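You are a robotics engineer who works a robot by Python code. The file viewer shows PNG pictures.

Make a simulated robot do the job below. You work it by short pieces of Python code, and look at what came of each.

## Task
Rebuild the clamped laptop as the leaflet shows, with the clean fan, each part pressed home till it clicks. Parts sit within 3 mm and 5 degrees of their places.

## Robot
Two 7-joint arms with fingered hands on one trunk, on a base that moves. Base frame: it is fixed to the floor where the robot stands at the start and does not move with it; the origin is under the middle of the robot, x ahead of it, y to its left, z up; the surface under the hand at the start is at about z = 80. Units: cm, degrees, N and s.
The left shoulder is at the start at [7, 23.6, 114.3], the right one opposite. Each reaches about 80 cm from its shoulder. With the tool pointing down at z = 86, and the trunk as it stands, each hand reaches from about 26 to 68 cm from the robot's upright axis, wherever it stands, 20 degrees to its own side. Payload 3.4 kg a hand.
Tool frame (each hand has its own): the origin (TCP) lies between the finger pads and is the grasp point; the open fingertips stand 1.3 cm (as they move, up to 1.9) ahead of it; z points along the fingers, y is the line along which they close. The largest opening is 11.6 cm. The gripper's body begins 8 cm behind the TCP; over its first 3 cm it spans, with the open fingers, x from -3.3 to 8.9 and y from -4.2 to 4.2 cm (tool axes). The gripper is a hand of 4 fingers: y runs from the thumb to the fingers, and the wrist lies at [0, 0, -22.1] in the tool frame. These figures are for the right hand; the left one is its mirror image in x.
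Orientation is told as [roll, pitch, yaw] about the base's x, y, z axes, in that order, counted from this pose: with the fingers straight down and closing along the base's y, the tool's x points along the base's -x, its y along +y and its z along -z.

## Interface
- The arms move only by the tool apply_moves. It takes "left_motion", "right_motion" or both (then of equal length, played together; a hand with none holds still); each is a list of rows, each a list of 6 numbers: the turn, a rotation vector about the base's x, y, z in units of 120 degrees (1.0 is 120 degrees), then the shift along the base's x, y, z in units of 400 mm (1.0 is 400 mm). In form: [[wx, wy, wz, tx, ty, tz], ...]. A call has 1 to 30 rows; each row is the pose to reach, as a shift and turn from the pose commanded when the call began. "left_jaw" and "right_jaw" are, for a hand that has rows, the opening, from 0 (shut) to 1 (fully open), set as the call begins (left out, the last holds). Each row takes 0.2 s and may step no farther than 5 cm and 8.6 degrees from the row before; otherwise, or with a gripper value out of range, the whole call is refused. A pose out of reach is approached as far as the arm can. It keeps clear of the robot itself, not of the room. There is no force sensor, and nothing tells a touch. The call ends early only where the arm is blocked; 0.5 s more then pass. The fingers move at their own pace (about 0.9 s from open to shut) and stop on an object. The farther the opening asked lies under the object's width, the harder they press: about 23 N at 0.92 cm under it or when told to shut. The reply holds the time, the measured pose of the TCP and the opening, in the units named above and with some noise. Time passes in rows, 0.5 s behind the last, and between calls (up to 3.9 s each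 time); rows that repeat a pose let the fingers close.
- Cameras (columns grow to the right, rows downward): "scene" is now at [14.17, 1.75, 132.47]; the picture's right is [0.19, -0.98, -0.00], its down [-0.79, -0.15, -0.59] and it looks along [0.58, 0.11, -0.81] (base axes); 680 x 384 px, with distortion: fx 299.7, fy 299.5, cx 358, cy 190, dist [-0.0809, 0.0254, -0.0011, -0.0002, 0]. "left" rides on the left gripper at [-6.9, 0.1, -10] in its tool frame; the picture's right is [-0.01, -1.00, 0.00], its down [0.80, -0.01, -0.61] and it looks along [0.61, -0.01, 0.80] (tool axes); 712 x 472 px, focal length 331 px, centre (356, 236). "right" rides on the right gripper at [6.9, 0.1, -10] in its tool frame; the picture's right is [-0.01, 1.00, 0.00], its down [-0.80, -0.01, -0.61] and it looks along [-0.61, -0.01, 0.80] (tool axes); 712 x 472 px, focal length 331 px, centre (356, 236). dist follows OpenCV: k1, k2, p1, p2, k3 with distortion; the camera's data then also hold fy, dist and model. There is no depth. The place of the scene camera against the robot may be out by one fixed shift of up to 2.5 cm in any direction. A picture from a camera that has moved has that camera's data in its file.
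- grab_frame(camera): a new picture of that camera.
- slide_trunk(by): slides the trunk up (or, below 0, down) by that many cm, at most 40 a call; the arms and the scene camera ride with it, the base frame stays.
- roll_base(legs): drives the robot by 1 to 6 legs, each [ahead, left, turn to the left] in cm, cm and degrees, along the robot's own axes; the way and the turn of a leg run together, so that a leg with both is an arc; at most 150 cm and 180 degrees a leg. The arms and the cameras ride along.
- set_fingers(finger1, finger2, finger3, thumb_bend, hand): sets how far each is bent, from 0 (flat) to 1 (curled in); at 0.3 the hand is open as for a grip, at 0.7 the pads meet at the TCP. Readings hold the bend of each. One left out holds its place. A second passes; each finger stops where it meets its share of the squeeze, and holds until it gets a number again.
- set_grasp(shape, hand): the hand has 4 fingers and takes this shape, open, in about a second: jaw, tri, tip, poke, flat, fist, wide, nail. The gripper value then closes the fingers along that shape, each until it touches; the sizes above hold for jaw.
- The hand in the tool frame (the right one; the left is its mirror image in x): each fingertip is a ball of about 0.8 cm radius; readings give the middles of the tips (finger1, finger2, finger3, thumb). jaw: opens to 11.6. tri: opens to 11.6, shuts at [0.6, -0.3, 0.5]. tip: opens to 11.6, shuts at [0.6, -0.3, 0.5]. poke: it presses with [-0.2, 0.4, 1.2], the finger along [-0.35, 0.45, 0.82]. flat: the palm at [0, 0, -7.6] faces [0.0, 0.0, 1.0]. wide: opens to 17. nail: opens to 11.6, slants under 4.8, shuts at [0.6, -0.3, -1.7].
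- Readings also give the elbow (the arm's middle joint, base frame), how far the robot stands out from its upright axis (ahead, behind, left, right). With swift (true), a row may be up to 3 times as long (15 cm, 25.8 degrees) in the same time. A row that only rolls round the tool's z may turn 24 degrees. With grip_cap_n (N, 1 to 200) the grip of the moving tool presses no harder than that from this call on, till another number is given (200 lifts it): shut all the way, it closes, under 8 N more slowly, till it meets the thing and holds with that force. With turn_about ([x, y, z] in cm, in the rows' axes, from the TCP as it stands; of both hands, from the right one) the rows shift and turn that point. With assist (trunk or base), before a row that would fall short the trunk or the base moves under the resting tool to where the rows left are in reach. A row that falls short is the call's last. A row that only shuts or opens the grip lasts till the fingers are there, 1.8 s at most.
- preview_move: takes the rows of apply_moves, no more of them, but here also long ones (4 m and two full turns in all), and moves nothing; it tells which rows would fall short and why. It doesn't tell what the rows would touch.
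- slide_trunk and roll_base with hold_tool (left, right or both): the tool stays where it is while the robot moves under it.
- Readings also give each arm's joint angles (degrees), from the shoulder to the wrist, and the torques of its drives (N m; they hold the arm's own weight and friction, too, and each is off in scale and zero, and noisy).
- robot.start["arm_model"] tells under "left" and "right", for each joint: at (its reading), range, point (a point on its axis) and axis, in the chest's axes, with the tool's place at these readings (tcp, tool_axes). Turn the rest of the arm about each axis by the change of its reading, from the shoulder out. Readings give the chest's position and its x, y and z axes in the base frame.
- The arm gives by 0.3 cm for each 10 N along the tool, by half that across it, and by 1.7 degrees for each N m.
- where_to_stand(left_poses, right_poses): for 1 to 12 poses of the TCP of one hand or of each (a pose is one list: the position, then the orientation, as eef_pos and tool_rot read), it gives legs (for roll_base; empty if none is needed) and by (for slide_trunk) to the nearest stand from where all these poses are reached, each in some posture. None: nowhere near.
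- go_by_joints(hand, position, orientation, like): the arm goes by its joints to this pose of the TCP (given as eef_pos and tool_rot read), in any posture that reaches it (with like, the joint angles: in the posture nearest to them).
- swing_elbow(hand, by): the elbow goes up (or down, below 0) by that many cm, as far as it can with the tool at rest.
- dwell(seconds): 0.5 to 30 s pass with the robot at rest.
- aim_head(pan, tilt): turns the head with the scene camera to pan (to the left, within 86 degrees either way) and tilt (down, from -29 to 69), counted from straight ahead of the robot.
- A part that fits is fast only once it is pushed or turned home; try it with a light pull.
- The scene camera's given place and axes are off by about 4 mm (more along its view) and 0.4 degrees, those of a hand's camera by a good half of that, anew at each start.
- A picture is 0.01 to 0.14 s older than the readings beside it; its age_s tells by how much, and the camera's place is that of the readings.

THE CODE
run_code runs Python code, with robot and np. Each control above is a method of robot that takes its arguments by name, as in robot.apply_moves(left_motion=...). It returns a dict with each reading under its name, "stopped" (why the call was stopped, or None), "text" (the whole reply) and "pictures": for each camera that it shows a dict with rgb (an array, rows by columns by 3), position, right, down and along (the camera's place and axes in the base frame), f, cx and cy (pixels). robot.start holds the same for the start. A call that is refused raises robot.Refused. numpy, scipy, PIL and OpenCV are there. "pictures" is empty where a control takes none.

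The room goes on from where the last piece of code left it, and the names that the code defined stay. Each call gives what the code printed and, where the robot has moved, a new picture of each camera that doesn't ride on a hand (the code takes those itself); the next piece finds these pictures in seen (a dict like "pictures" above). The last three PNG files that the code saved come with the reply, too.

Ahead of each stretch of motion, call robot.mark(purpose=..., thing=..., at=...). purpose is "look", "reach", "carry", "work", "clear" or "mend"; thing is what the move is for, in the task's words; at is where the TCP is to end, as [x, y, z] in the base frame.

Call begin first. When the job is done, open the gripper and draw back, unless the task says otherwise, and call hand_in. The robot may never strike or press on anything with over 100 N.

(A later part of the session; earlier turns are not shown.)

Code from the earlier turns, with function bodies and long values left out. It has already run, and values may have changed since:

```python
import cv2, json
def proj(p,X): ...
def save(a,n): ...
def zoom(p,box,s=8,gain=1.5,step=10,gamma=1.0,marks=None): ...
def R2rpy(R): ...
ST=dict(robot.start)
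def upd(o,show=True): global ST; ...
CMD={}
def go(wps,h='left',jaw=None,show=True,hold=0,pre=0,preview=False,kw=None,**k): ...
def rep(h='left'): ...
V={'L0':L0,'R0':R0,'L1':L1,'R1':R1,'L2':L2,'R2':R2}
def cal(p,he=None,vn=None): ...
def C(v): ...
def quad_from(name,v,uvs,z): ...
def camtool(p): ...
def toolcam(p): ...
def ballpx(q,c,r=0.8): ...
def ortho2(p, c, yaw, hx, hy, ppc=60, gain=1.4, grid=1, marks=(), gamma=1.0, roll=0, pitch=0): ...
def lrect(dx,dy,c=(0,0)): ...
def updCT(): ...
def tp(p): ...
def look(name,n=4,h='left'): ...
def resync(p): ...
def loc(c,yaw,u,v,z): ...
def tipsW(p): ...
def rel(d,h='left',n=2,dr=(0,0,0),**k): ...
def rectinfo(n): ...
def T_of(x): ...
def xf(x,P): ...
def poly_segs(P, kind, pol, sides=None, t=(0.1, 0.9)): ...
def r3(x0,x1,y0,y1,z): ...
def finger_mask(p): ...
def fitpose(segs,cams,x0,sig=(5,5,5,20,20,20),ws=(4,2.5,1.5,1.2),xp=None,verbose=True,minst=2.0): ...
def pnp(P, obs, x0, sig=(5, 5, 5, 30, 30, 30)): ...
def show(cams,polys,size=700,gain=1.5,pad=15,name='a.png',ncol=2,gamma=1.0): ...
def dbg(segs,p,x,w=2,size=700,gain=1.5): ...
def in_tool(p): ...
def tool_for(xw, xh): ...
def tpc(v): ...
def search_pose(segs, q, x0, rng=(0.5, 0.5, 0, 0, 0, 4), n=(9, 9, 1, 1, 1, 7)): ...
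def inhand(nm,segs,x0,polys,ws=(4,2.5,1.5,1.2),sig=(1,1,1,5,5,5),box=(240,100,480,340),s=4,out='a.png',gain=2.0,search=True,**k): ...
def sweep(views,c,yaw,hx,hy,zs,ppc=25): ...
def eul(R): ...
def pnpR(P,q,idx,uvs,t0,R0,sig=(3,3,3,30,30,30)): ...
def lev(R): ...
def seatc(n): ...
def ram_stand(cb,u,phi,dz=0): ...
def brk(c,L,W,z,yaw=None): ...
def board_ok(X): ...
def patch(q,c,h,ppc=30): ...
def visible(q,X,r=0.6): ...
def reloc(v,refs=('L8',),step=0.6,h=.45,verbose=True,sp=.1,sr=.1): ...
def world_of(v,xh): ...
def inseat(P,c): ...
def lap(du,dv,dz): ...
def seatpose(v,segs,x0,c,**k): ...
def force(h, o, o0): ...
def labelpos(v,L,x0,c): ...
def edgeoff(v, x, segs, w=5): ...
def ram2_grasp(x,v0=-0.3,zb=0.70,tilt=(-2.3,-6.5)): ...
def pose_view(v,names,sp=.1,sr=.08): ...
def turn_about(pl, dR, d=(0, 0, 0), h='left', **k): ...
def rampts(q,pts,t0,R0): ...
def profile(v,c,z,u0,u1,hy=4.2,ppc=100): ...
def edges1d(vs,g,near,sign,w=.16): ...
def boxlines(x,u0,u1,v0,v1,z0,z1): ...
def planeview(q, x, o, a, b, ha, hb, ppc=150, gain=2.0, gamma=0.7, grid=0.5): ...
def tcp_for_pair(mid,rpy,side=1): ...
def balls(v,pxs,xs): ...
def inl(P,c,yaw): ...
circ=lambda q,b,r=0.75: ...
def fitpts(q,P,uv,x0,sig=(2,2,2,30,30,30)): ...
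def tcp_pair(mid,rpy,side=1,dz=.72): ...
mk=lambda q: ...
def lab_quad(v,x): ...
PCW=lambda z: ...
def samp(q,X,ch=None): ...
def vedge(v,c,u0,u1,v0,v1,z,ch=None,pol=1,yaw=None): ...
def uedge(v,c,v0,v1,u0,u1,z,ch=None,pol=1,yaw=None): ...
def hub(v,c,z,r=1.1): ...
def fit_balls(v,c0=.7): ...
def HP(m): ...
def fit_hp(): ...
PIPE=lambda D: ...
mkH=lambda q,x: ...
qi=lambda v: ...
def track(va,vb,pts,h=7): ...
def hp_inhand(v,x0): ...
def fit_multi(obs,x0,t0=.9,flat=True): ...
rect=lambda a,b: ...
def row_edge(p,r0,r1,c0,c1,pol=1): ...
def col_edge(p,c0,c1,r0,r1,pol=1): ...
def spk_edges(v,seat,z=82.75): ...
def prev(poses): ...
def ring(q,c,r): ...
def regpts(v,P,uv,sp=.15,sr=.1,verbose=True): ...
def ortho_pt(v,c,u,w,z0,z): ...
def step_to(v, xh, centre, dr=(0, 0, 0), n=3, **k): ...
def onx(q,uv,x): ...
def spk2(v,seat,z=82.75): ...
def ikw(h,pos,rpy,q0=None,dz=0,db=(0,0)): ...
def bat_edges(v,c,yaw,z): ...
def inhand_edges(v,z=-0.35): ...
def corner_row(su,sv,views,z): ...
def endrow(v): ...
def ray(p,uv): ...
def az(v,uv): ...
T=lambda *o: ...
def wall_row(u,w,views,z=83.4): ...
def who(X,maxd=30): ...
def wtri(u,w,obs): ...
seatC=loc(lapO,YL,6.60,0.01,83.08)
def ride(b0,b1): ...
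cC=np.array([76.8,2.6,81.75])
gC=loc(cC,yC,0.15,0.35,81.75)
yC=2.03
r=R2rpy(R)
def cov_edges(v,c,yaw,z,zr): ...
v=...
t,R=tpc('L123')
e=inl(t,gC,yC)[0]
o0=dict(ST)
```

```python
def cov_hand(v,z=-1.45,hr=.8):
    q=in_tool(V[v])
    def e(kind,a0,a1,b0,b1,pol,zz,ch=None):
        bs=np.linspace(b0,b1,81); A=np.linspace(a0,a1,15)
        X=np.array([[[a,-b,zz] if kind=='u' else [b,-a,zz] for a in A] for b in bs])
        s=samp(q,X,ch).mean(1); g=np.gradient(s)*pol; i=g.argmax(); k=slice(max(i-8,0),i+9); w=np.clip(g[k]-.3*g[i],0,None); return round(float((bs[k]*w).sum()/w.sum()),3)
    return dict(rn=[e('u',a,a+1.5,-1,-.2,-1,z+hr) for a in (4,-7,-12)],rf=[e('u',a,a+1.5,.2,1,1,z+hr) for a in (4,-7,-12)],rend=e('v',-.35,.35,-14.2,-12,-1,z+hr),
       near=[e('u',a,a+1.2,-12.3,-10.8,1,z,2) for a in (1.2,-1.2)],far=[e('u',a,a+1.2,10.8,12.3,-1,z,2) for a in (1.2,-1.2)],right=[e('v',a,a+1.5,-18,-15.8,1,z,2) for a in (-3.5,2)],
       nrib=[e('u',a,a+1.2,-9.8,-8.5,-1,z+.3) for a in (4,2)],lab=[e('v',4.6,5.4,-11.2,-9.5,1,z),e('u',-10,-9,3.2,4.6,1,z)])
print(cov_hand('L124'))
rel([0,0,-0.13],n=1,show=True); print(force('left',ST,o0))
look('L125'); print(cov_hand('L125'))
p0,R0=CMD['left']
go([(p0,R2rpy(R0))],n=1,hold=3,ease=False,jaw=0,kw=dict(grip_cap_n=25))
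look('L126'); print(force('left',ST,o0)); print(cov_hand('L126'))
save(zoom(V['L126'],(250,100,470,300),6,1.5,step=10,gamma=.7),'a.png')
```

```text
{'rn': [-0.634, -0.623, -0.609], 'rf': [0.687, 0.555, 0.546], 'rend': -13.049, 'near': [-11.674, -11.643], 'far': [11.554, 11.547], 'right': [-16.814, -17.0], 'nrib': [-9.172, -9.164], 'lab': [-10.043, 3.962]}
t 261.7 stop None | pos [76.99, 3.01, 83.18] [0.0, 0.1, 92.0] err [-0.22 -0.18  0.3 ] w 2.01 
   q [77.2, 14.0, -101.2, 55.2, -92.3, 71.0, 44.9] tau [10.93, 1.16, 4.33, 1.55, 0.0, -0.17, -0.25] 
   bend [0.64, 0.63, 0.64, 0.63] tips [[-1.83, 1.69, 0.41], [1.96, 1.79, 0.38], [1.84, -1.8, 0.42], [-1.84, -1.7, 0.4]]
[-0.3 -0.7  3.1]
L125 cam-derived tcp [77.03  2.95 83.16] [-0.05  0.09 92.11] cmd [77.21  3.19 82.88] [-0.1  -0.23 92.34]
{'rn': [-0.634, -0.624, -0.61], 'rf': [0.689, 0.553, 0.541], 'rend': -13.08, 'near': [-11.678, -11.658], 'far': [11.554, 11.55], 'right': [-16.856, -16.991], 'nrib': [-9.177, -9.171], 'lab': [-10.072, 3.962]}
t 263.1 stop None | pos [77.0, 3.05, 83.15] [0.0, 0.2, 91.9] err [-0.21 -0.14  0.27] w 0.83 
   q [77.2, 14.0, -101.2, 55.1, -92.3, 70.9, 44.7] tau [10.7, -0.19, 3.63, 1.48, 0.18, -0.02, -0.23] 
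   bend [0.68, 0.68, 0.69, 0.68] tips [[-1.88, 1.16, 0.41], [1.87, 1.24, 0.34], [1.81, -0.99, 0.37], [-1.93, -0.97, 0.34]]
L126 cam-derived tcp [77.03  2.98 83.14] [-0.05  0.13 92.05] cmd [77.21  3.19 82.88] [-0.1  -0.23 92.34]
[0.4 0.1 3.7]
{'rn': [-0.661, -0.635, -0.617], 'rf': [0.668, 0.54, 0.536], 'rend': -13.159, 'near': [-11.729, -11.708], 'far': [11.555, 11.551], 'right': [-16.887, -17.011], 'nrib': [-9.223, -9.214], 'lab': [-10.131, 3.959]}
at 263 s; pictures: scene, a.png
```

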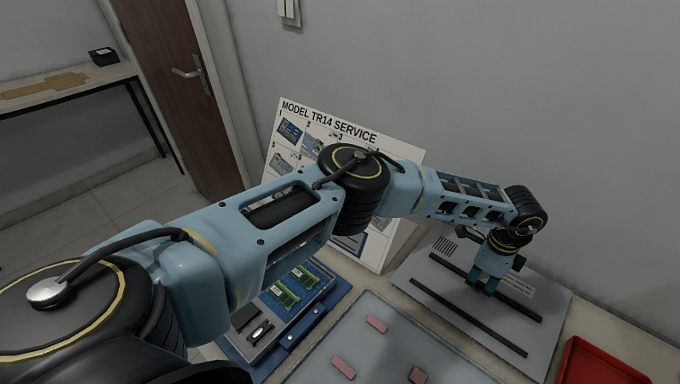

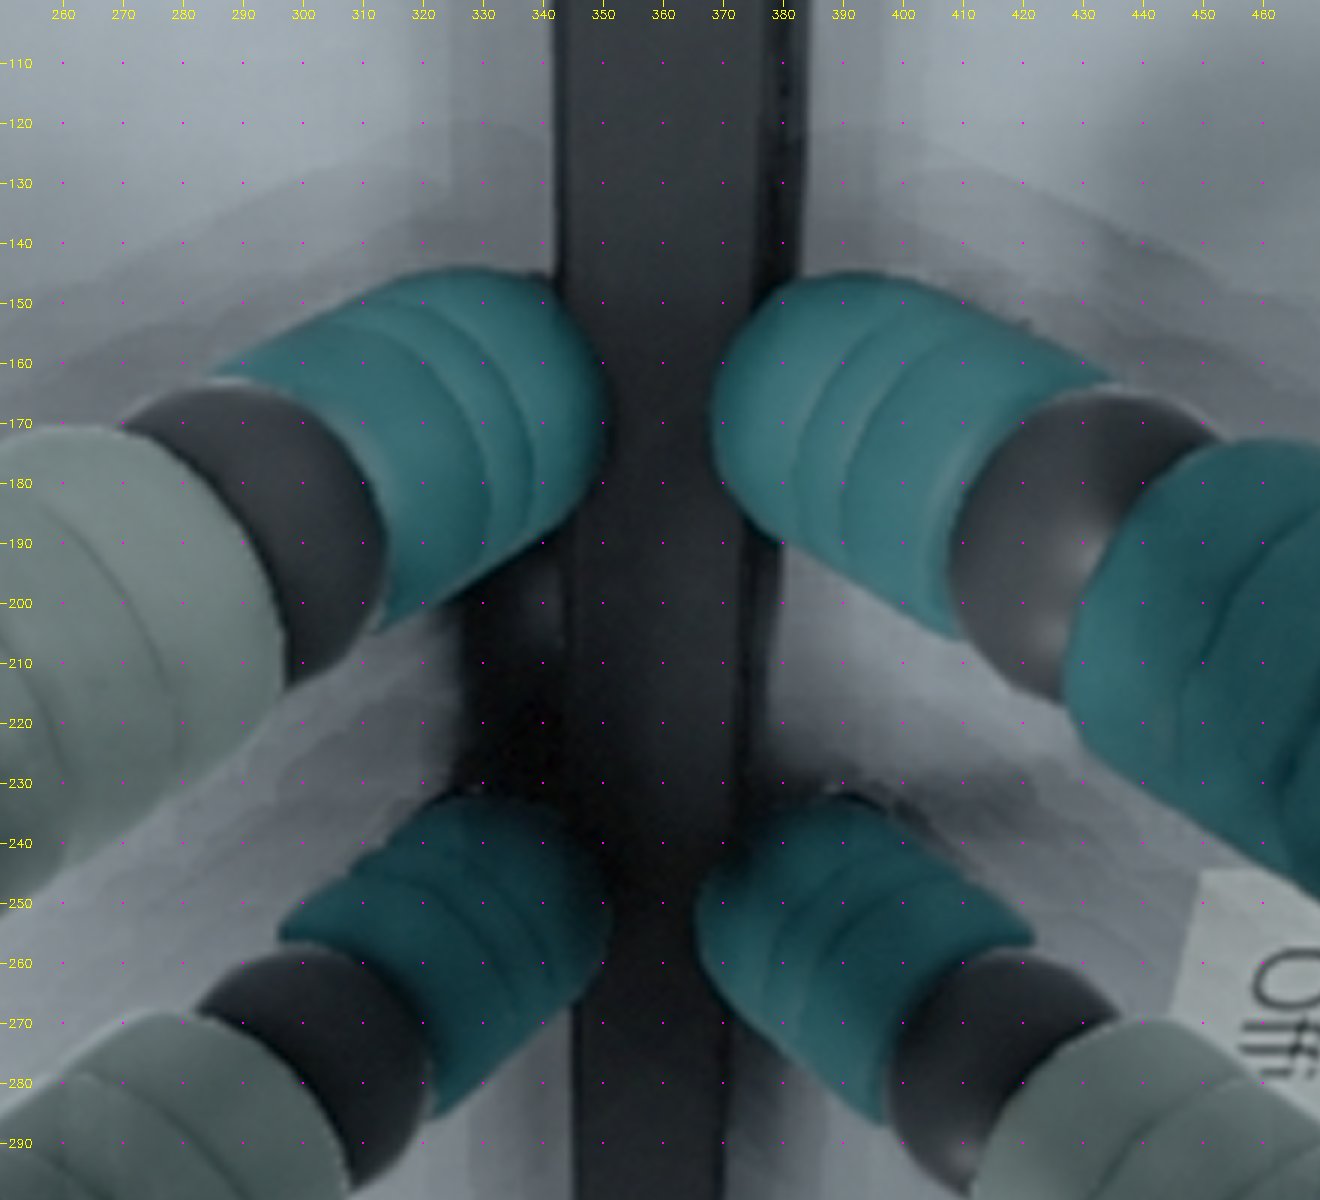

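```python
robot.mark(purpose='carry',thing='cover',at=[float(seatC[0]),float(seatC[1]),84.8])
p0,R0=CMD['left']
go([(p0+[-0.1,0,1.3],R2rpy(R0))],n=4)
look('L127'); print(force('left',ST,o0)); print(cov_hand('L126')); print(cov_hand('L127'))
save(zoom(V['L127'],(0,0,712,472),2,1.3,step=50,gamma=.8),'a.png')
```

```text
t 264.4 stop None | pos [76.87, 3.04, 84.43] [0.0, 0.2, 92.0] err [-0.24 -0.15  0.25] w 0.88 
   q [78.6, 15.3, -100.9, 57.7, -92.1, 72.1, 45.9] tau [14.32, 0.8, 5.88, 1.76, 0.15, -0.09, -0.24] 
   bend [0.68, 0.68, 0.69, 0.68] tips [[-1.88, 1.16, 0.41], [1.85, 1.14, 0.4], [1.81, -0.99, 0.37], [-1.93, -0.96, 0.35]]
L127 cam-derived tcp [77.05  3.18 84.35] [-0.02  0.14 92.13] cmd [77.11  3.19 84.18] [-0.1  -0.23 92.34]
[ 0.4 -0.6 -4. ]
{'rn': [-0.659, -0.634, -0.615], 'rf': [0.669, 0.542, 0.537], 'rend': -13.157, 'near': [-11.726, -11.706], 'far': [11.556, 11.551], 'right': [-16.885, -17.008], 'nrib': [-9.222, -9.212], 'lab': [-10.129, 3.96]}
{'rn': [-0.706, -0.567, -0.493], 'rf': [0.608, 0.624, 0.676], 'rend': -12.946, 'near': [-12.202, -12.15], 'far': [11.749, 12.227], 'right': [-15.96, -17.114], 'nrib': [-8.529, -8.541], 'lab': [-10.875, 4.278]}
at 264 s; pictures: scene, a.png
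```

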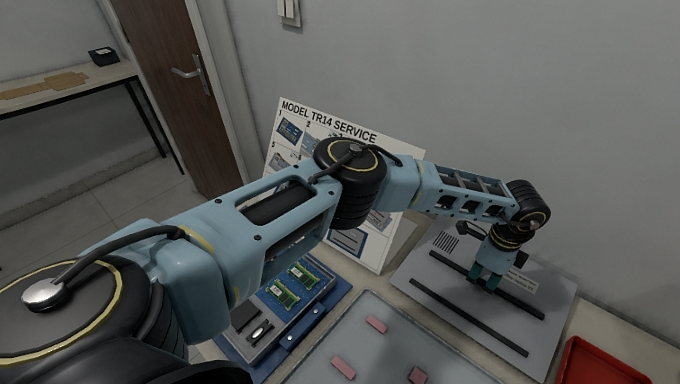

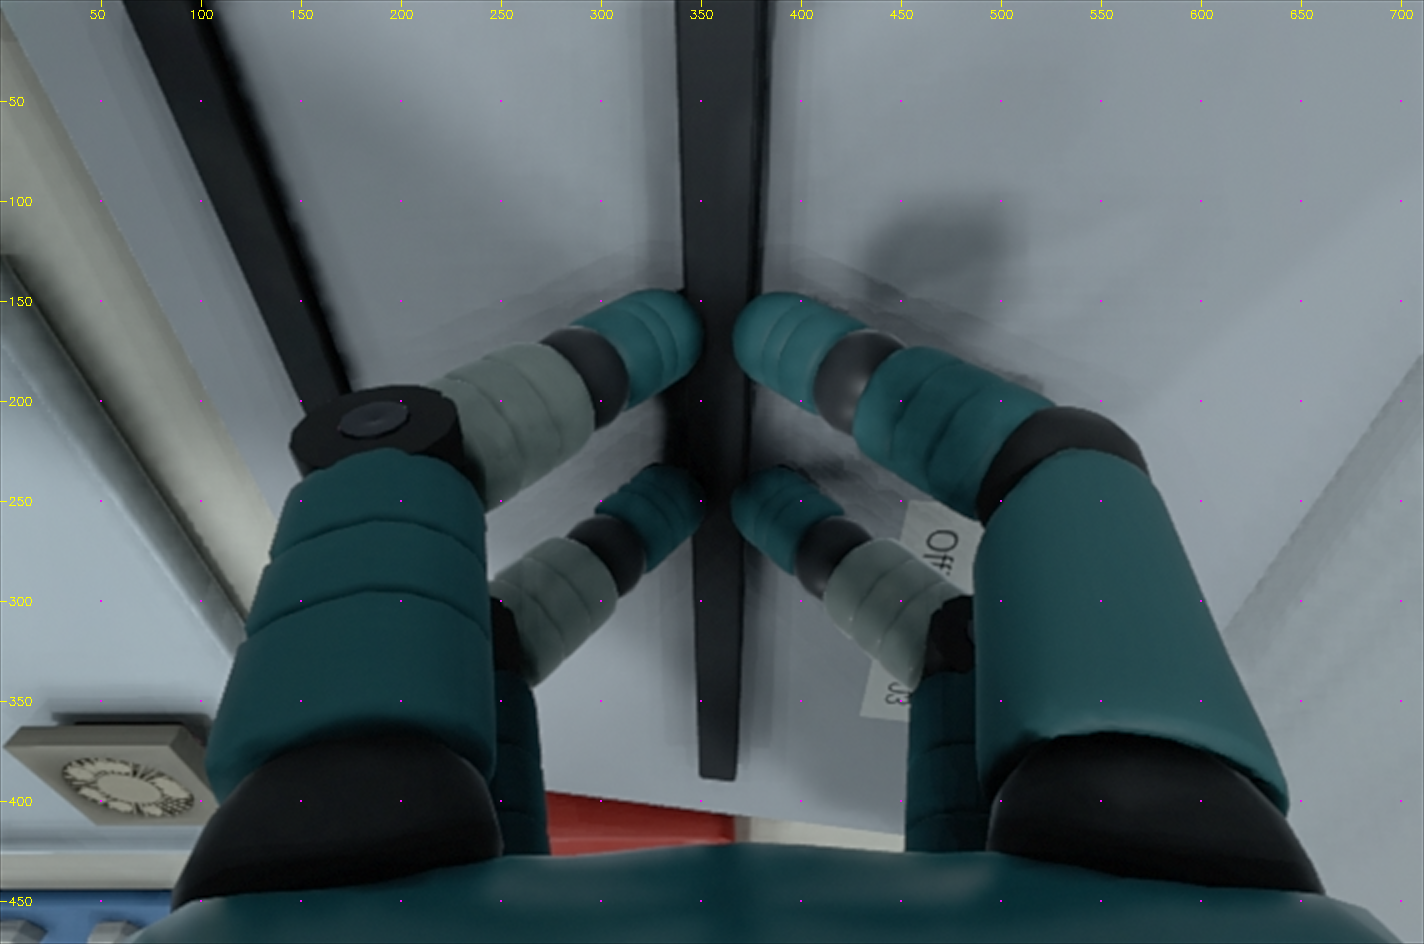

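```python
def prof(v,c,yaw,v0,v1,us,z,ch=None):
    X=np.array([[loc(c,yaw,u,w,z) for w in np.linspace(v0,v1,41)] for u in us]); return samp(C(v),X,ch).mean(1)
def plot(curves,us,H=330,W=1400,ymax=170):
    im=np.full((H,W,3),255,np.uint8)
    X=lambda u:((np.array(u)-us[0])/(us[-1]-us[0])*(W-1))
    for u in np.arange(np.ceil(us[0]*5)/5,us[-1],.2):
        cv2.line(im,(int(X(u)),0),(int(X(u)),H),(215,215,215),1); cv2.putText(im,f'{u:.1f}',(int(X(u))-12,12),0,.35,(0,0,0),1)
    for c,col in zip(curves,((200,0,0),(0,140,0),(0,0,220))):
        cv2.polylines(im,[np.c_[X(us),H-1-c/ymax*H].astype(np.int32)],False,col,1,cv2.LINE_AA)
    return im
us=np.arange(-2,4,.01); ims=[]
for v,(a,b) in (('L121',(0,5)),('L98',(-2,1)),('L101',(-2,1)),('L122',(-10,-6))):
    print(v,inl(C(v)['position'],gC,yC).round(2),proj(C(v),np.array([loc(gC,yC,0,a,81.75),loc(gC,yC,0,b,81.75)])).round())
    ims.append(plot([prof(v,gC,yC,a,b,us,81.75)],us))
save(np.vstack(ims),'a.png')
```

```text
L121 [[-10.19   6.7  100.54]] [[531. 132.]
 [565.  30.]]
L98 [[-33.57  13.42  90.08]] [[608. 372.]
 [646. 363.]]
L101 [[-33.48  13.49  92.85]] [[592. 341.]
 [626. 329.]]
L122 [[  0.05   6.25 100.4 ]] [[354. 257.]
 [354. 212.]]
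at 264 s; pictures: a.png
```

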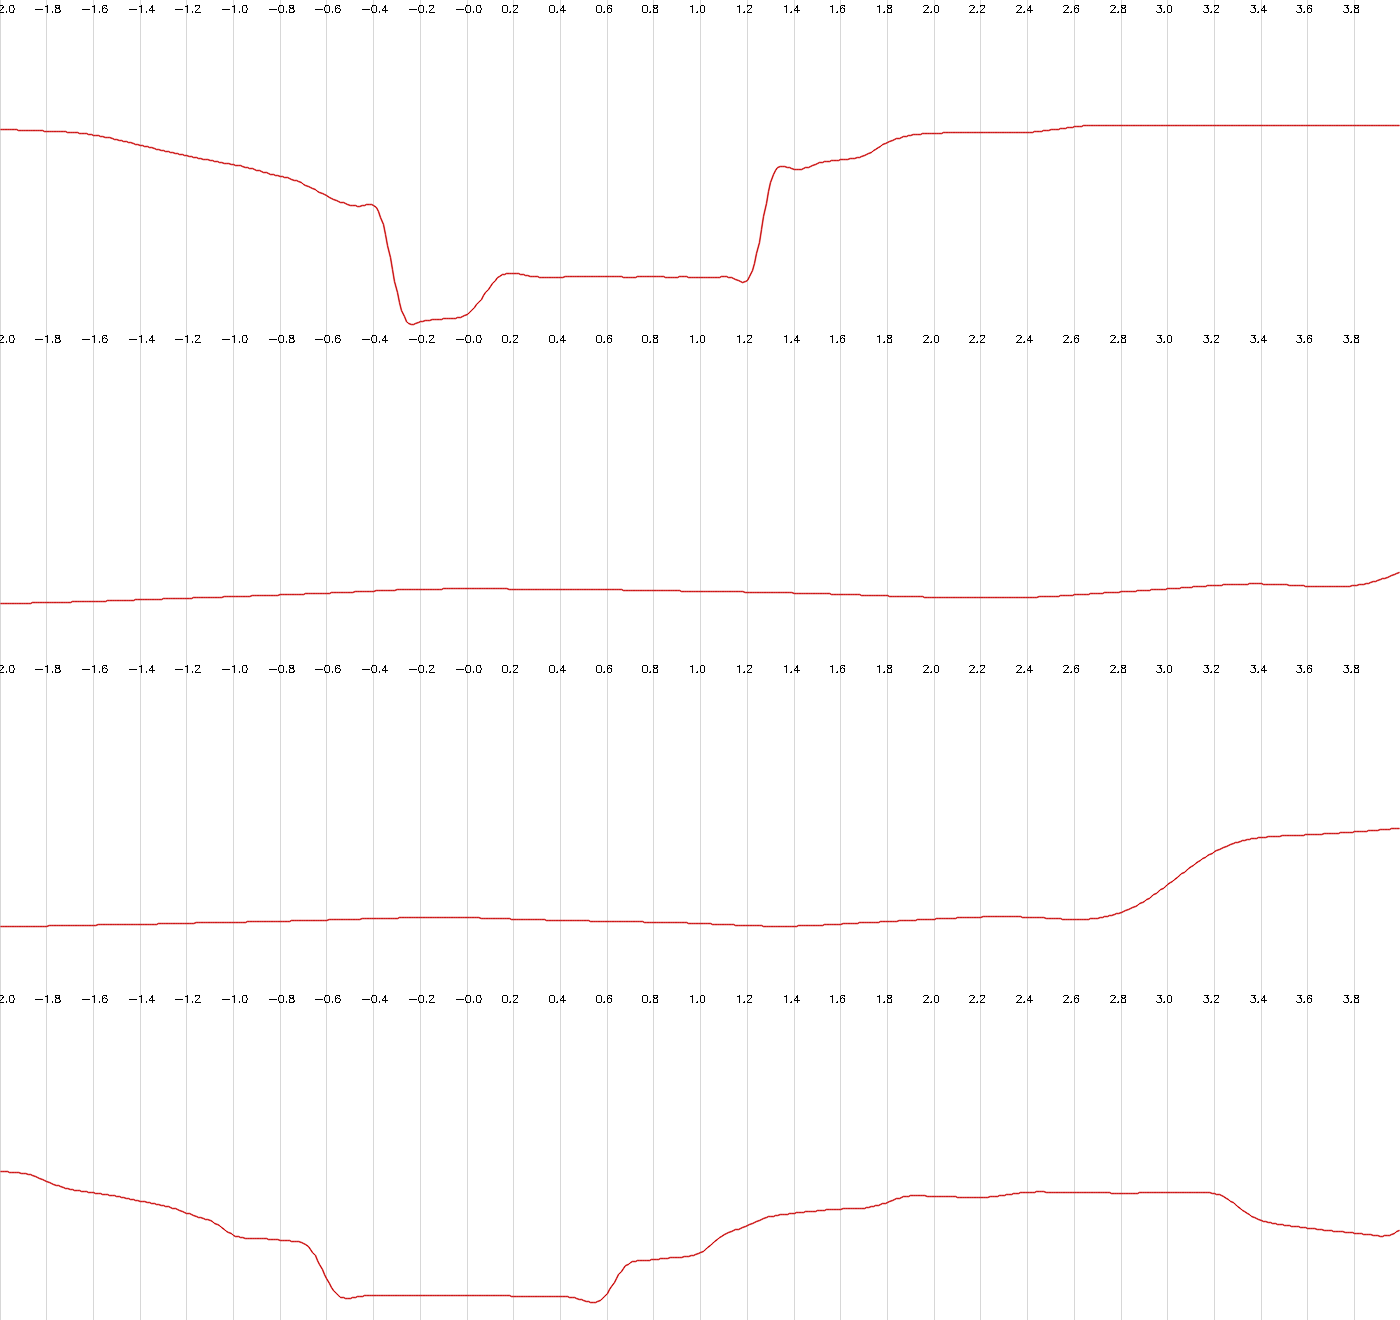

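```python
us=np.arange(-4,6,.01); ims=[]
for v,(a,b) in (('L98',(2.5,5)),('L101',(3,6)),('L96',(3,6))):
    print(v,inl(C(v)['position'],gC,yC).round(2),proj(C(v),np.array([loc(gC,yC,0,a,81.75),loc(gC,yC,0,b,81.75)])).round())
    ims.append(plot([prof(v,gC,yC,a,b,us,81.75)],us))
us=np.arange(-14,-4,.01)
ims.append(plot([prof(v,gC,yC,5,7,us,81.75) for v in ('L98','L101')],us))
save(np.vstack(ims),'a.png')
# tilt now
q=in_tool(V['L127'])
save(zoom(V['L127'],(290,120,430,290),8,2.2,step=10,gamma=.6),'b.png')
```

```text
L98 [[-33.57  13.42  90.08]] [[667. 357.]
 [706. 348.]]
L101 [[-33.48  13.49  92.85]] [[652. 321.]
 [696. 307.]]
L96 [[-33.43  13.14  93.97]] [[655. 303.]
 [699. 287.]]
at 264 s; pictures: a.png, b.png
```

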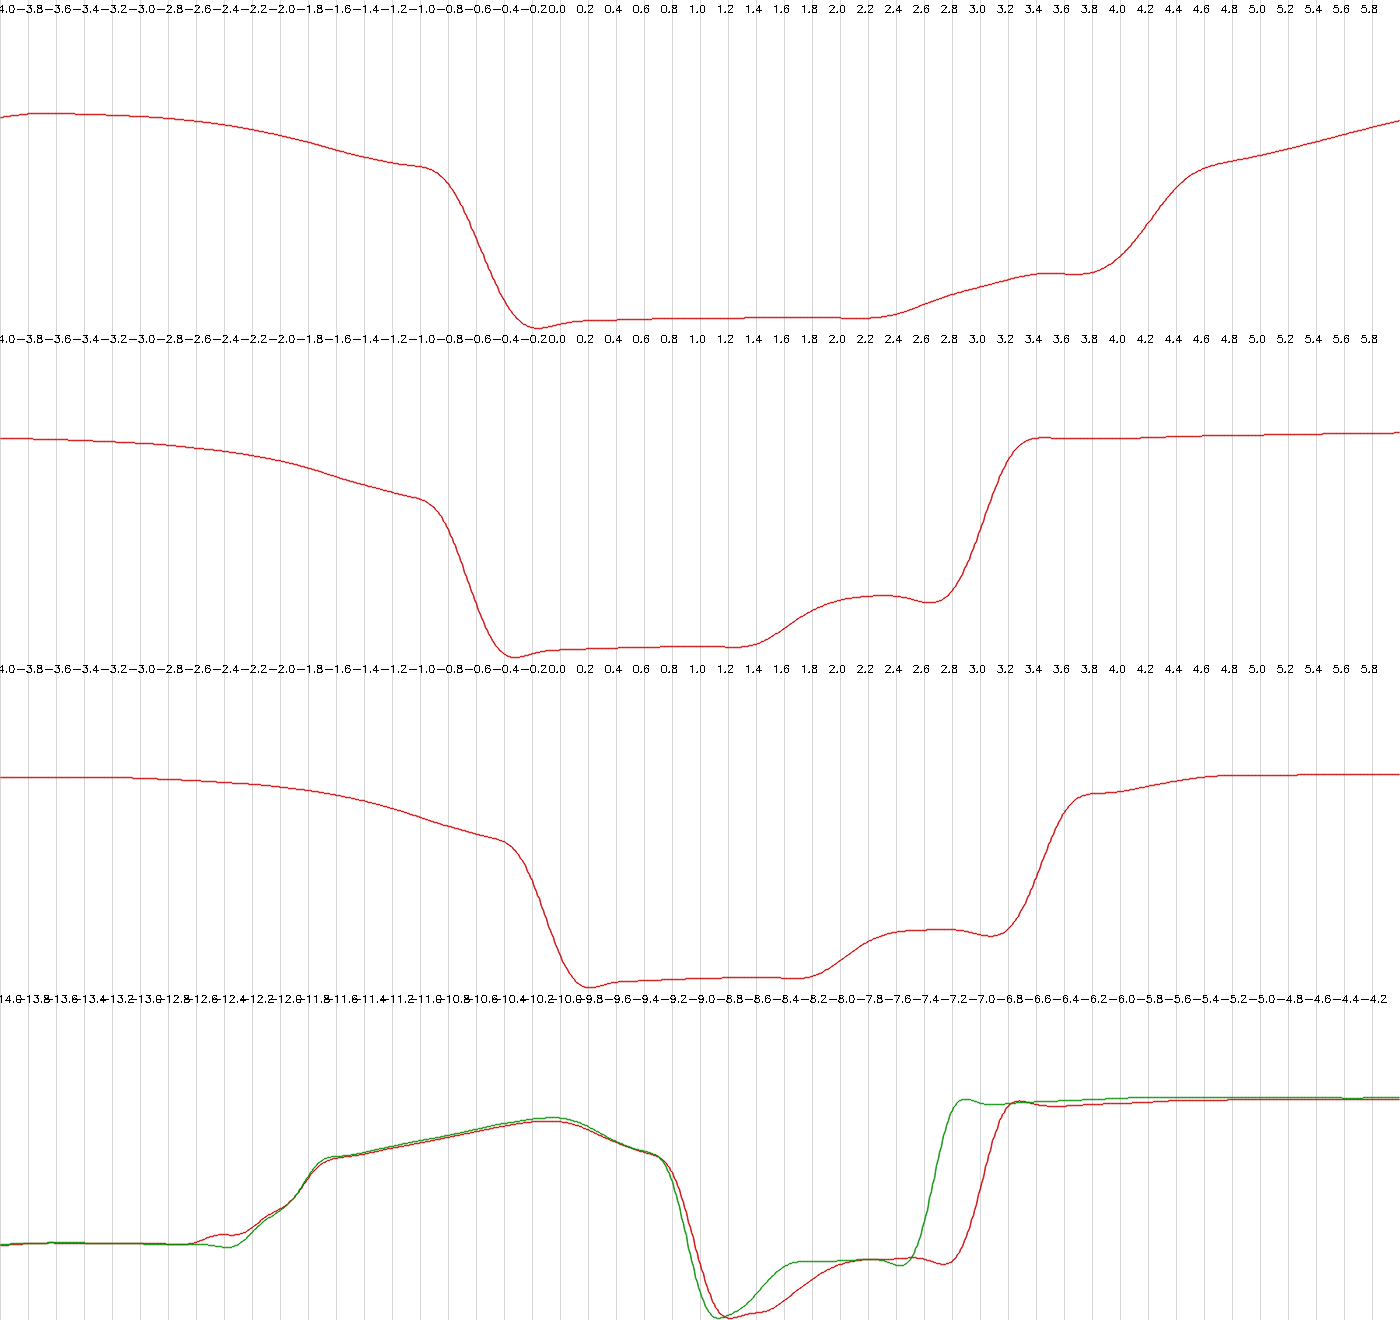

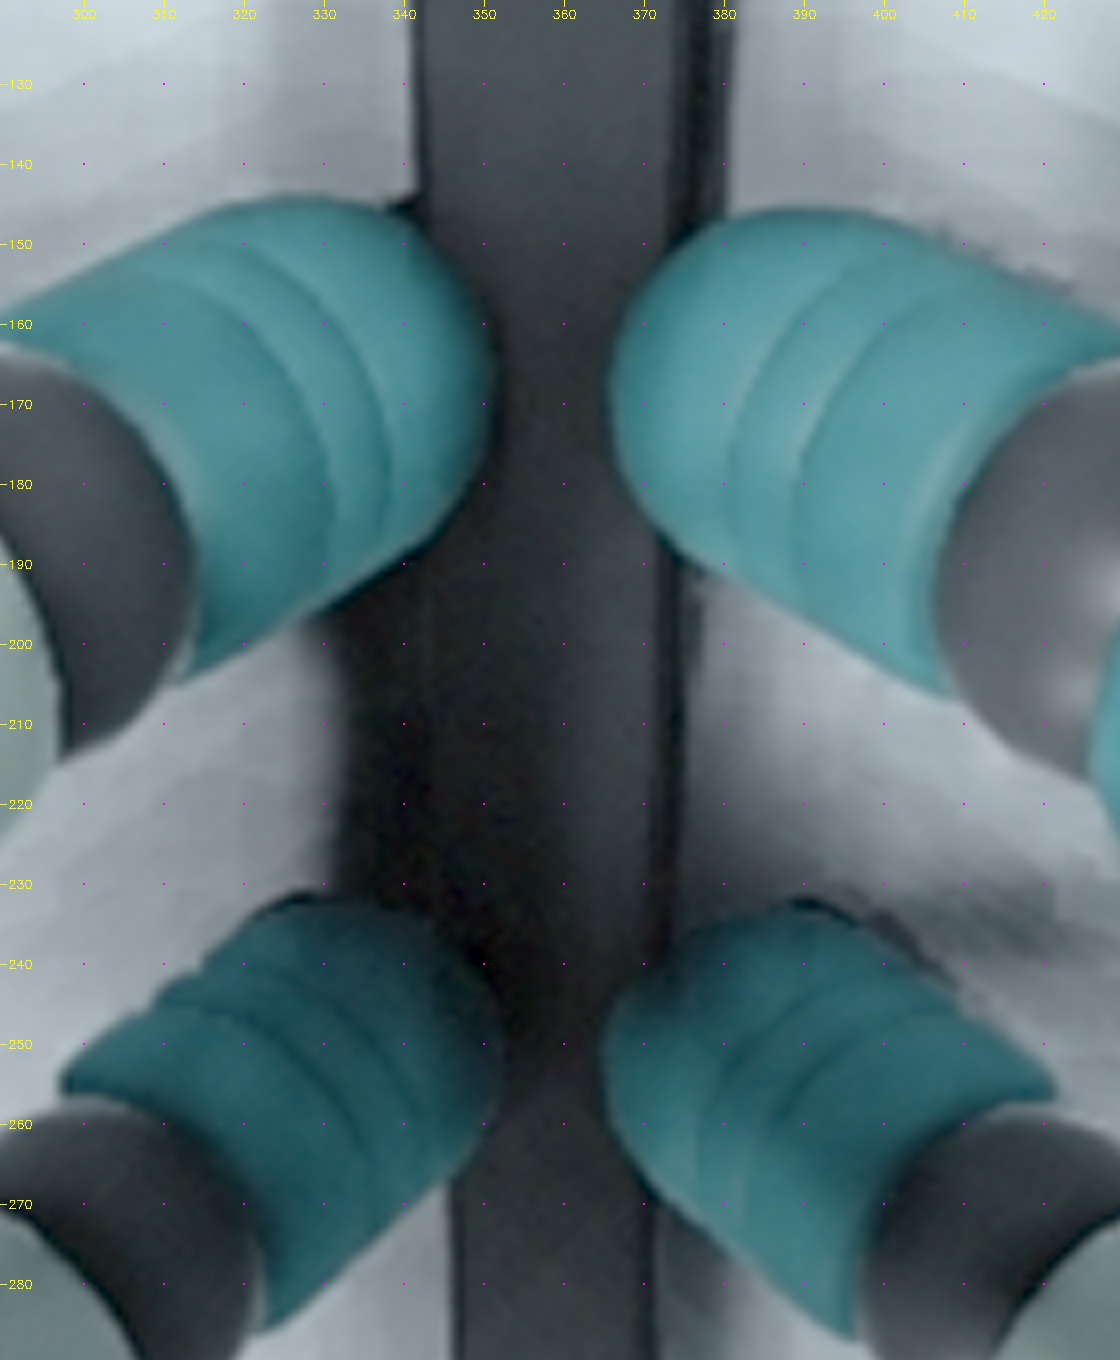

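```python
robot.mark(purpose='mend',thing='cover',at=[77.0,3.0,86.0])
rel([0.1,0,-1.15],n=3)
look('L128'); print(cov_hand('L128'))
p0,R0=CMD['left']
go([(p0+[-0.3,0,2.0],R2rpy(R0)),(p0+[-5.5,-0.2,3.4],R2rpy(R0)+[-3.4,0,0])],jaw=0.4,n=5,pre=1)
look('L129')
print(cov_edges('L129',gC,yC,81.75,82.55))
save(zoom(V['L129'],(0,0,712,472),2,1.3,step=50,gamma=.8),'a.png')
```

```text
t 265.6 stop None | pos [77.19, 3.13, 83.9] [-0.4, 0.1, 92.1] err [-0.02 -0.06  0.87] w 0.02 
   q [77.8, 14.2, -100.9, 55.3, -92.3, 71.4, 44.8] tau [3.33, -0.29, 1.25, 2.58, 0.82, 0.06, -0.22] 
   bend [0.7, 0.7, 0.73, 0.73] tips [[-1.93, 0.66, 0.5], [1.92, 0.68, 0.47], [1.91, -0.15, 0.27], [-1.86, -0.39, 0.21]]
L128 cam-derived tcp [77.2   3.09 83.84] [-0.46  0.09 92.12] cmd [77.21  3.19 83.03] [-0.1  -0.23 92.34]
{'rn': [-0.432, -0.341, -0.3], 'rf': [0.798, 0.756, 0.775], 'rend': -12.014, 'near': [-10.873, -10.841], 'far': [10.988, 10.998], 'right': [-15.987, -15.879], 'nrib': [-8.509, -8.506], 'lab': [-9.509, 3.996]}
t 268.6 stop None | pos [71.48, 2.87, 86.56] [-3.6, 0.1, 92.3] err [-0.23 -0.12  0.13] w 4.59 
   q [82.6, 26.7, -103.1, 84.5, -98.7, 71.2, 62.6] tau [11.05, 1.02, 6.96, 1.94, 0.13, -0.14, -0.29] 
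   bend [0.54, 0.54, 0.54, 0.54] tips [[-1.95, 3.08, 0.53], [1.85, 3.1, 0.47], [1.95, -3.12, 0.5], [-1.93, -3.07, 0.45]]
L129 cam-derived tcp [71.54  2.88 86.52] [-3.65  0.05 92.14] cmd [71.71  2.99 86.43] [-3.5  -0.23 92.34]
{'rn': [-0.469, -0.722, -0.851, -0.416], 'rf': [0.697, 0.652, 0.794, 0.425], 'rend': -13.023, 'near': [nan, nan, -10.848], 'far': [11.077, 11.111, 11.104], 'right': [-16.819, -16.841, -16.59], 'nrib': [-8.512, -8.546]}
at 269 s; pictures: scene, a.png
```

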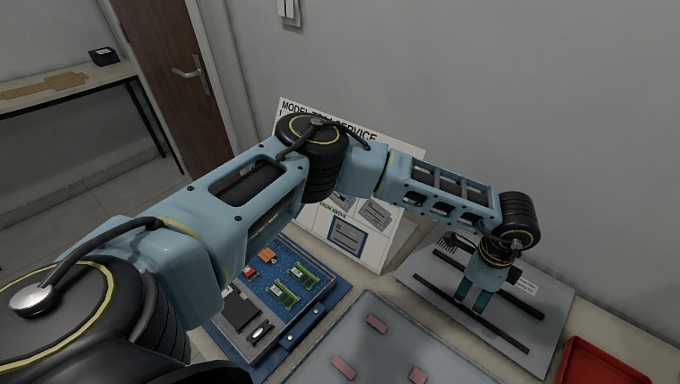

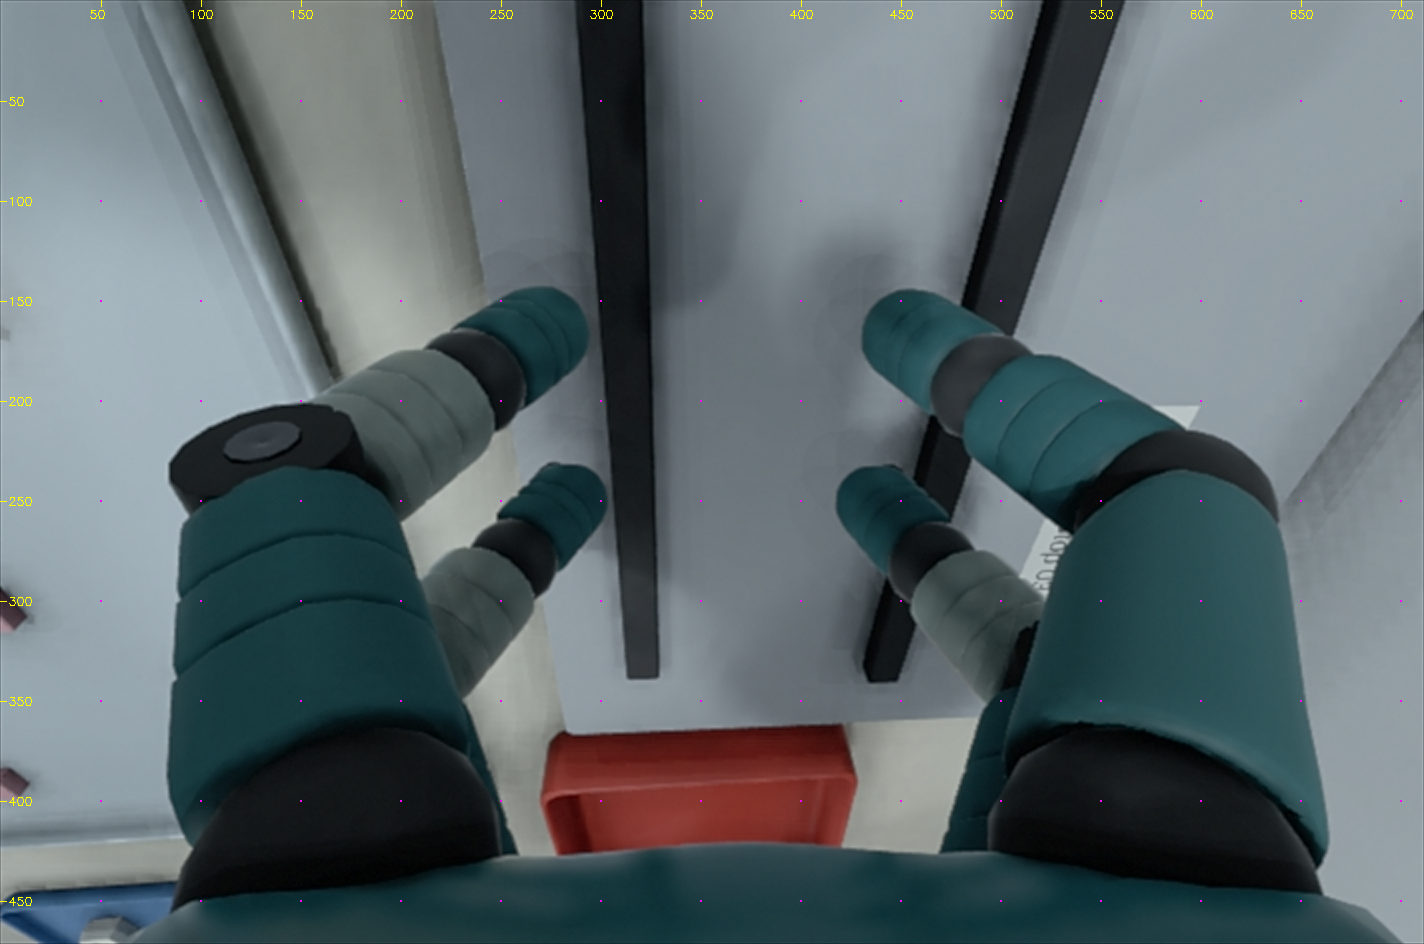

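```python
save(np.vstack([ortho2(C(v),loc(gC,yC,-5,1,81.75),yC+90,5,11,64,1.5,1,[],.7) for v in ('L129','L121')]),'a.png')
v='L129'
print('near',[round(uedge(v,gC,a,a+1.5,-12.2,-10.6,81.75,ch=2,pol=1,yaw=yC),3) for a in (4.5,2.5,-10,-15)])
print('nrib n',[round(uedge(v,gC,a,a+1.5,-9.6,-8.3,82.05,pol=-1,yaw=yC),3) for a in (4.5,0,-6,-12)])
print('rib far',[round(uedge(v,gC,a,a+1.5,0.3,1.6,82.53,pol=1,yaw=yC),3) for a in (4.5,2.5,-12.5)])
print('rib near',[round(uedge(v,gC,a,a+1.5,-1,.4,81.75,pol=-1,yaw=yC),3) for a in (4.5,2.5,-12.5)])
print('far',[round(uedge(v,gC,a,a+1,11.3,12.9,81.75,ch=2,pol=-1,yaw=yC),3) for a in (-2,-4)])
print('right',[round(vedge(v,gC,a,a+1.5,-17.6,-16,81.75,ch=2,pol=1,yaw=yC),3) for a in (-10,-6,-2)])
```

```text
near [np.float64(-11.65), np.float64(-11.62), np.float64(-10.631), np.float64(-10.705)]
nrib n [np.float64(-8.38), np.float64(-9.351), np.float64(-9.043), np.float64(-8.523)]
rib far [np.float64(0.719), np.float64(0.673), np.float64(1.463)]
rib near [np.float64(-0.026), np.float64(0.34), np.float64(0.338)]
far [np.float64(12.628), np.float64(12.587)]
right [np.float64(-16.688), np.float64(-16.765), np.float64(-16.841)]
at 269 s; pictures: a.png
```

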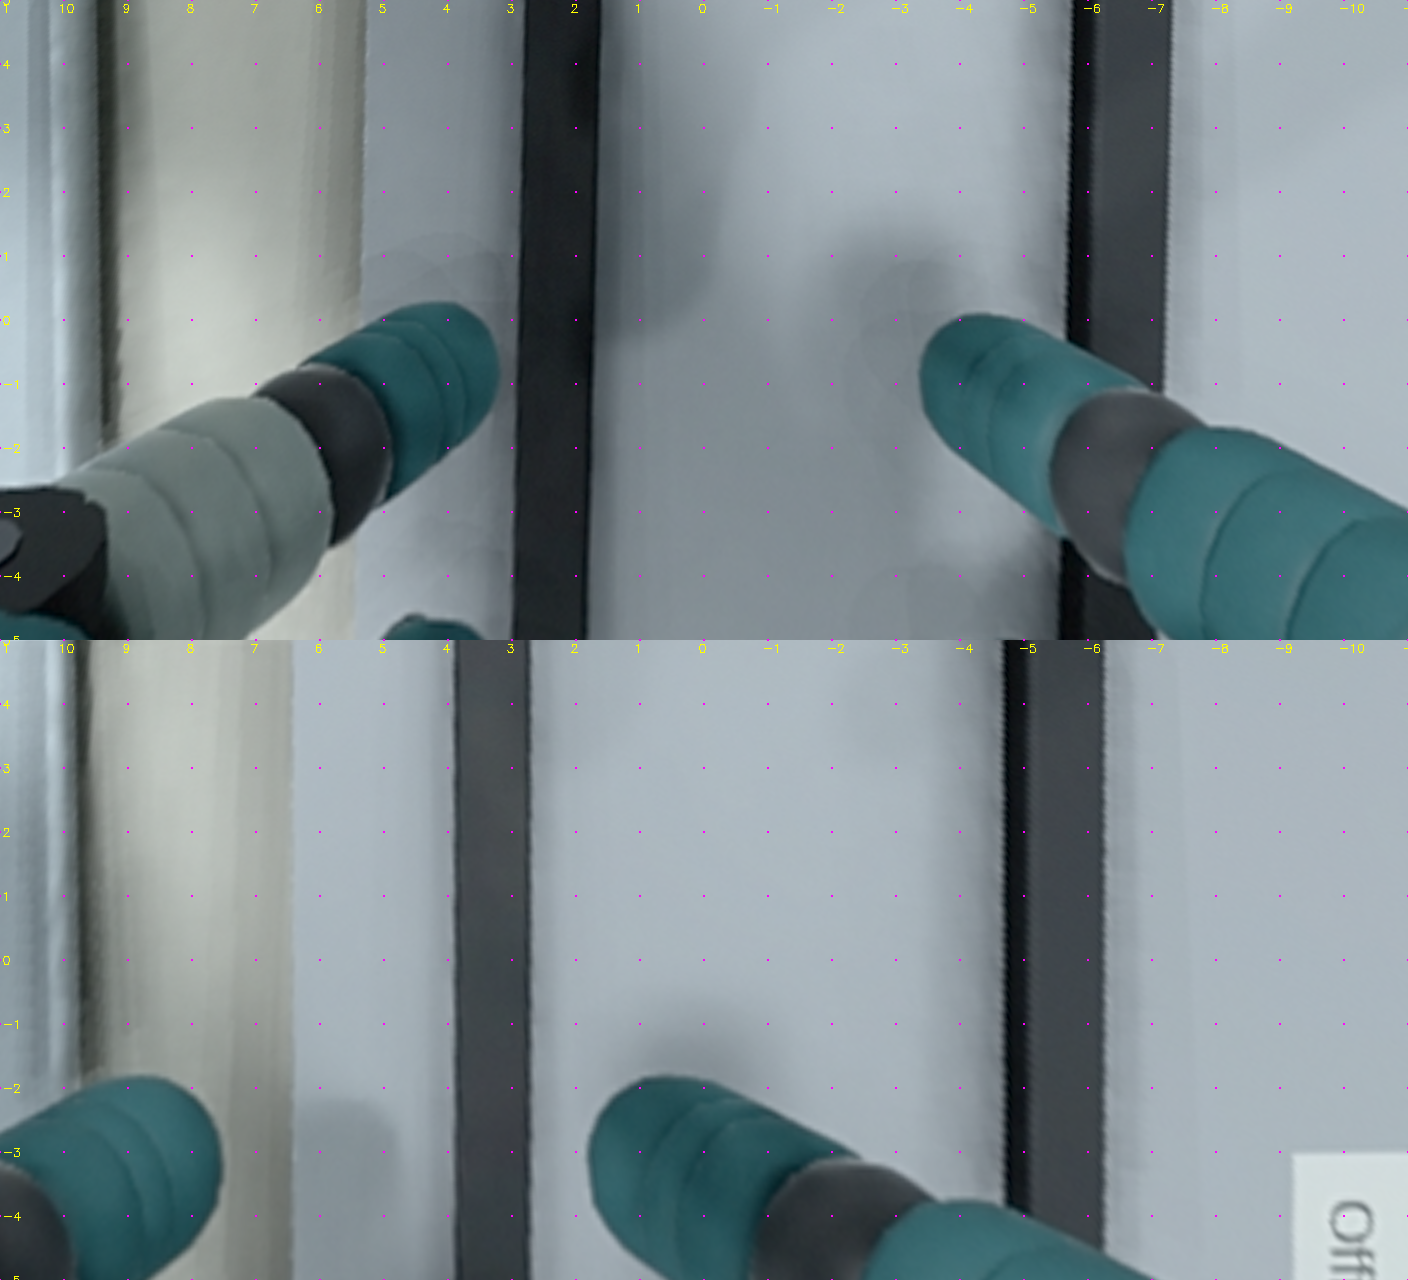

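```python
gC=loc(gC,yC,1.21,0.0,81.75); yC=0.93
for v in ('L129',):
    print('near',[round(uedge(v,gC,a,a+1.5,-12.2,-11,81.75,ch=2,pol=1,yaw=yC),3) for a in (4.5,2.5,-10,-15)])
    print('rib far',[round(uedge(v,gC,a,a+1.5,0.2,1.1,82.53,pol=1,yaw=yC),3) for a in (4.5,2.5,-12.5)])
    print('far',[round(uedge(v,gC,a,a+1,11,12.2,81.75,ch=2,pol=-1,yaw=yC),3) for a in (-2,-4)])
    print('right',[round(vedge(v,gC,a,a+1.5,-17.6,-16,81.75,ch=2,pol=1,yaw=yC),3) for a in (-11,-7,-3)])
robot.mark(purpose='mend',thing='cover',at=[float(x) for x in loc(gC,yC,-5.5,0,82.7)])
upd(robot.set_grasp(shape='wide',hand='left'),False); rep('left')
t,R=tpc('L129'); r=R2rpy(R)
rel(loc(gC,yC,-5.5,0,84.3)-t,n=4,dr=(-3.4-r[0],-r[1],yC+90-r[2]),jaw=0.79)
look('L130')
save(zoom(V['L130'],(0,0,712,472),2,1.3,step=50,gamma=.8),'a.png')
```

```text
near [np.float64(-11.59), np.float64(-11.595), np.float64(-11.615), np.float64(-11.636)]
rib far [np.float64(0.542), np.float64(0.535), np.float64(0.478)]
far [np.float64(11.445), np.float64(11.439)]
right [np.float64(-16.886), np.float64(-16.885), np.float64(-16.884)]
t 269.5 stop None | pos [71.46, 2.86, 86.56] [-3.4, 0.1, 92.3] err [-0.25 -0.13  0.13] w 16.72 
   q [82.5, 26.6, -103.1, 84.4, -98.6, 71.3, 62.5] tau [11.82, 0.34, 6.49, 1.85, 0.13, -0.16, -0.18] 
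   bend [0.0, 0.0, 0.0, 0.05] tips [[-1.9, 9.17, -1.17], [1.88, 9.33, -1.19], [1.98, -9.29, -1.17], [-1.88, -9.33, -1.24]]
t 270.9 stop None | pos [72.48, 2.88, 84.46] [-3.2, -0.2, 91.1] err [-0.34 -0.13  0.25] w 13.1 
   q [80.0, 24.0, -103.5, 78.5, -98.8, 69.3, 58.7] tau [11.76, 0.95, 6.01, 2.2, 0.02, -0.22, -0.22] 
   bend [0.22, 0.22, 0.22, 0.3] tips [[-1.85, 7.4, 0.0], [1.88, 7.44, -0.06], [1.84, -7.47, -0.03], [-1.78, -7.47, 0.1]]
L130 cam-derived tcp [72.64  2.9  84.43] [-3.26 -0.05 91.13] cmd [72.82  3.01 84.21] [-3.25 -0.28 91.13]
at 271 s; pictures: scene, a.png
```

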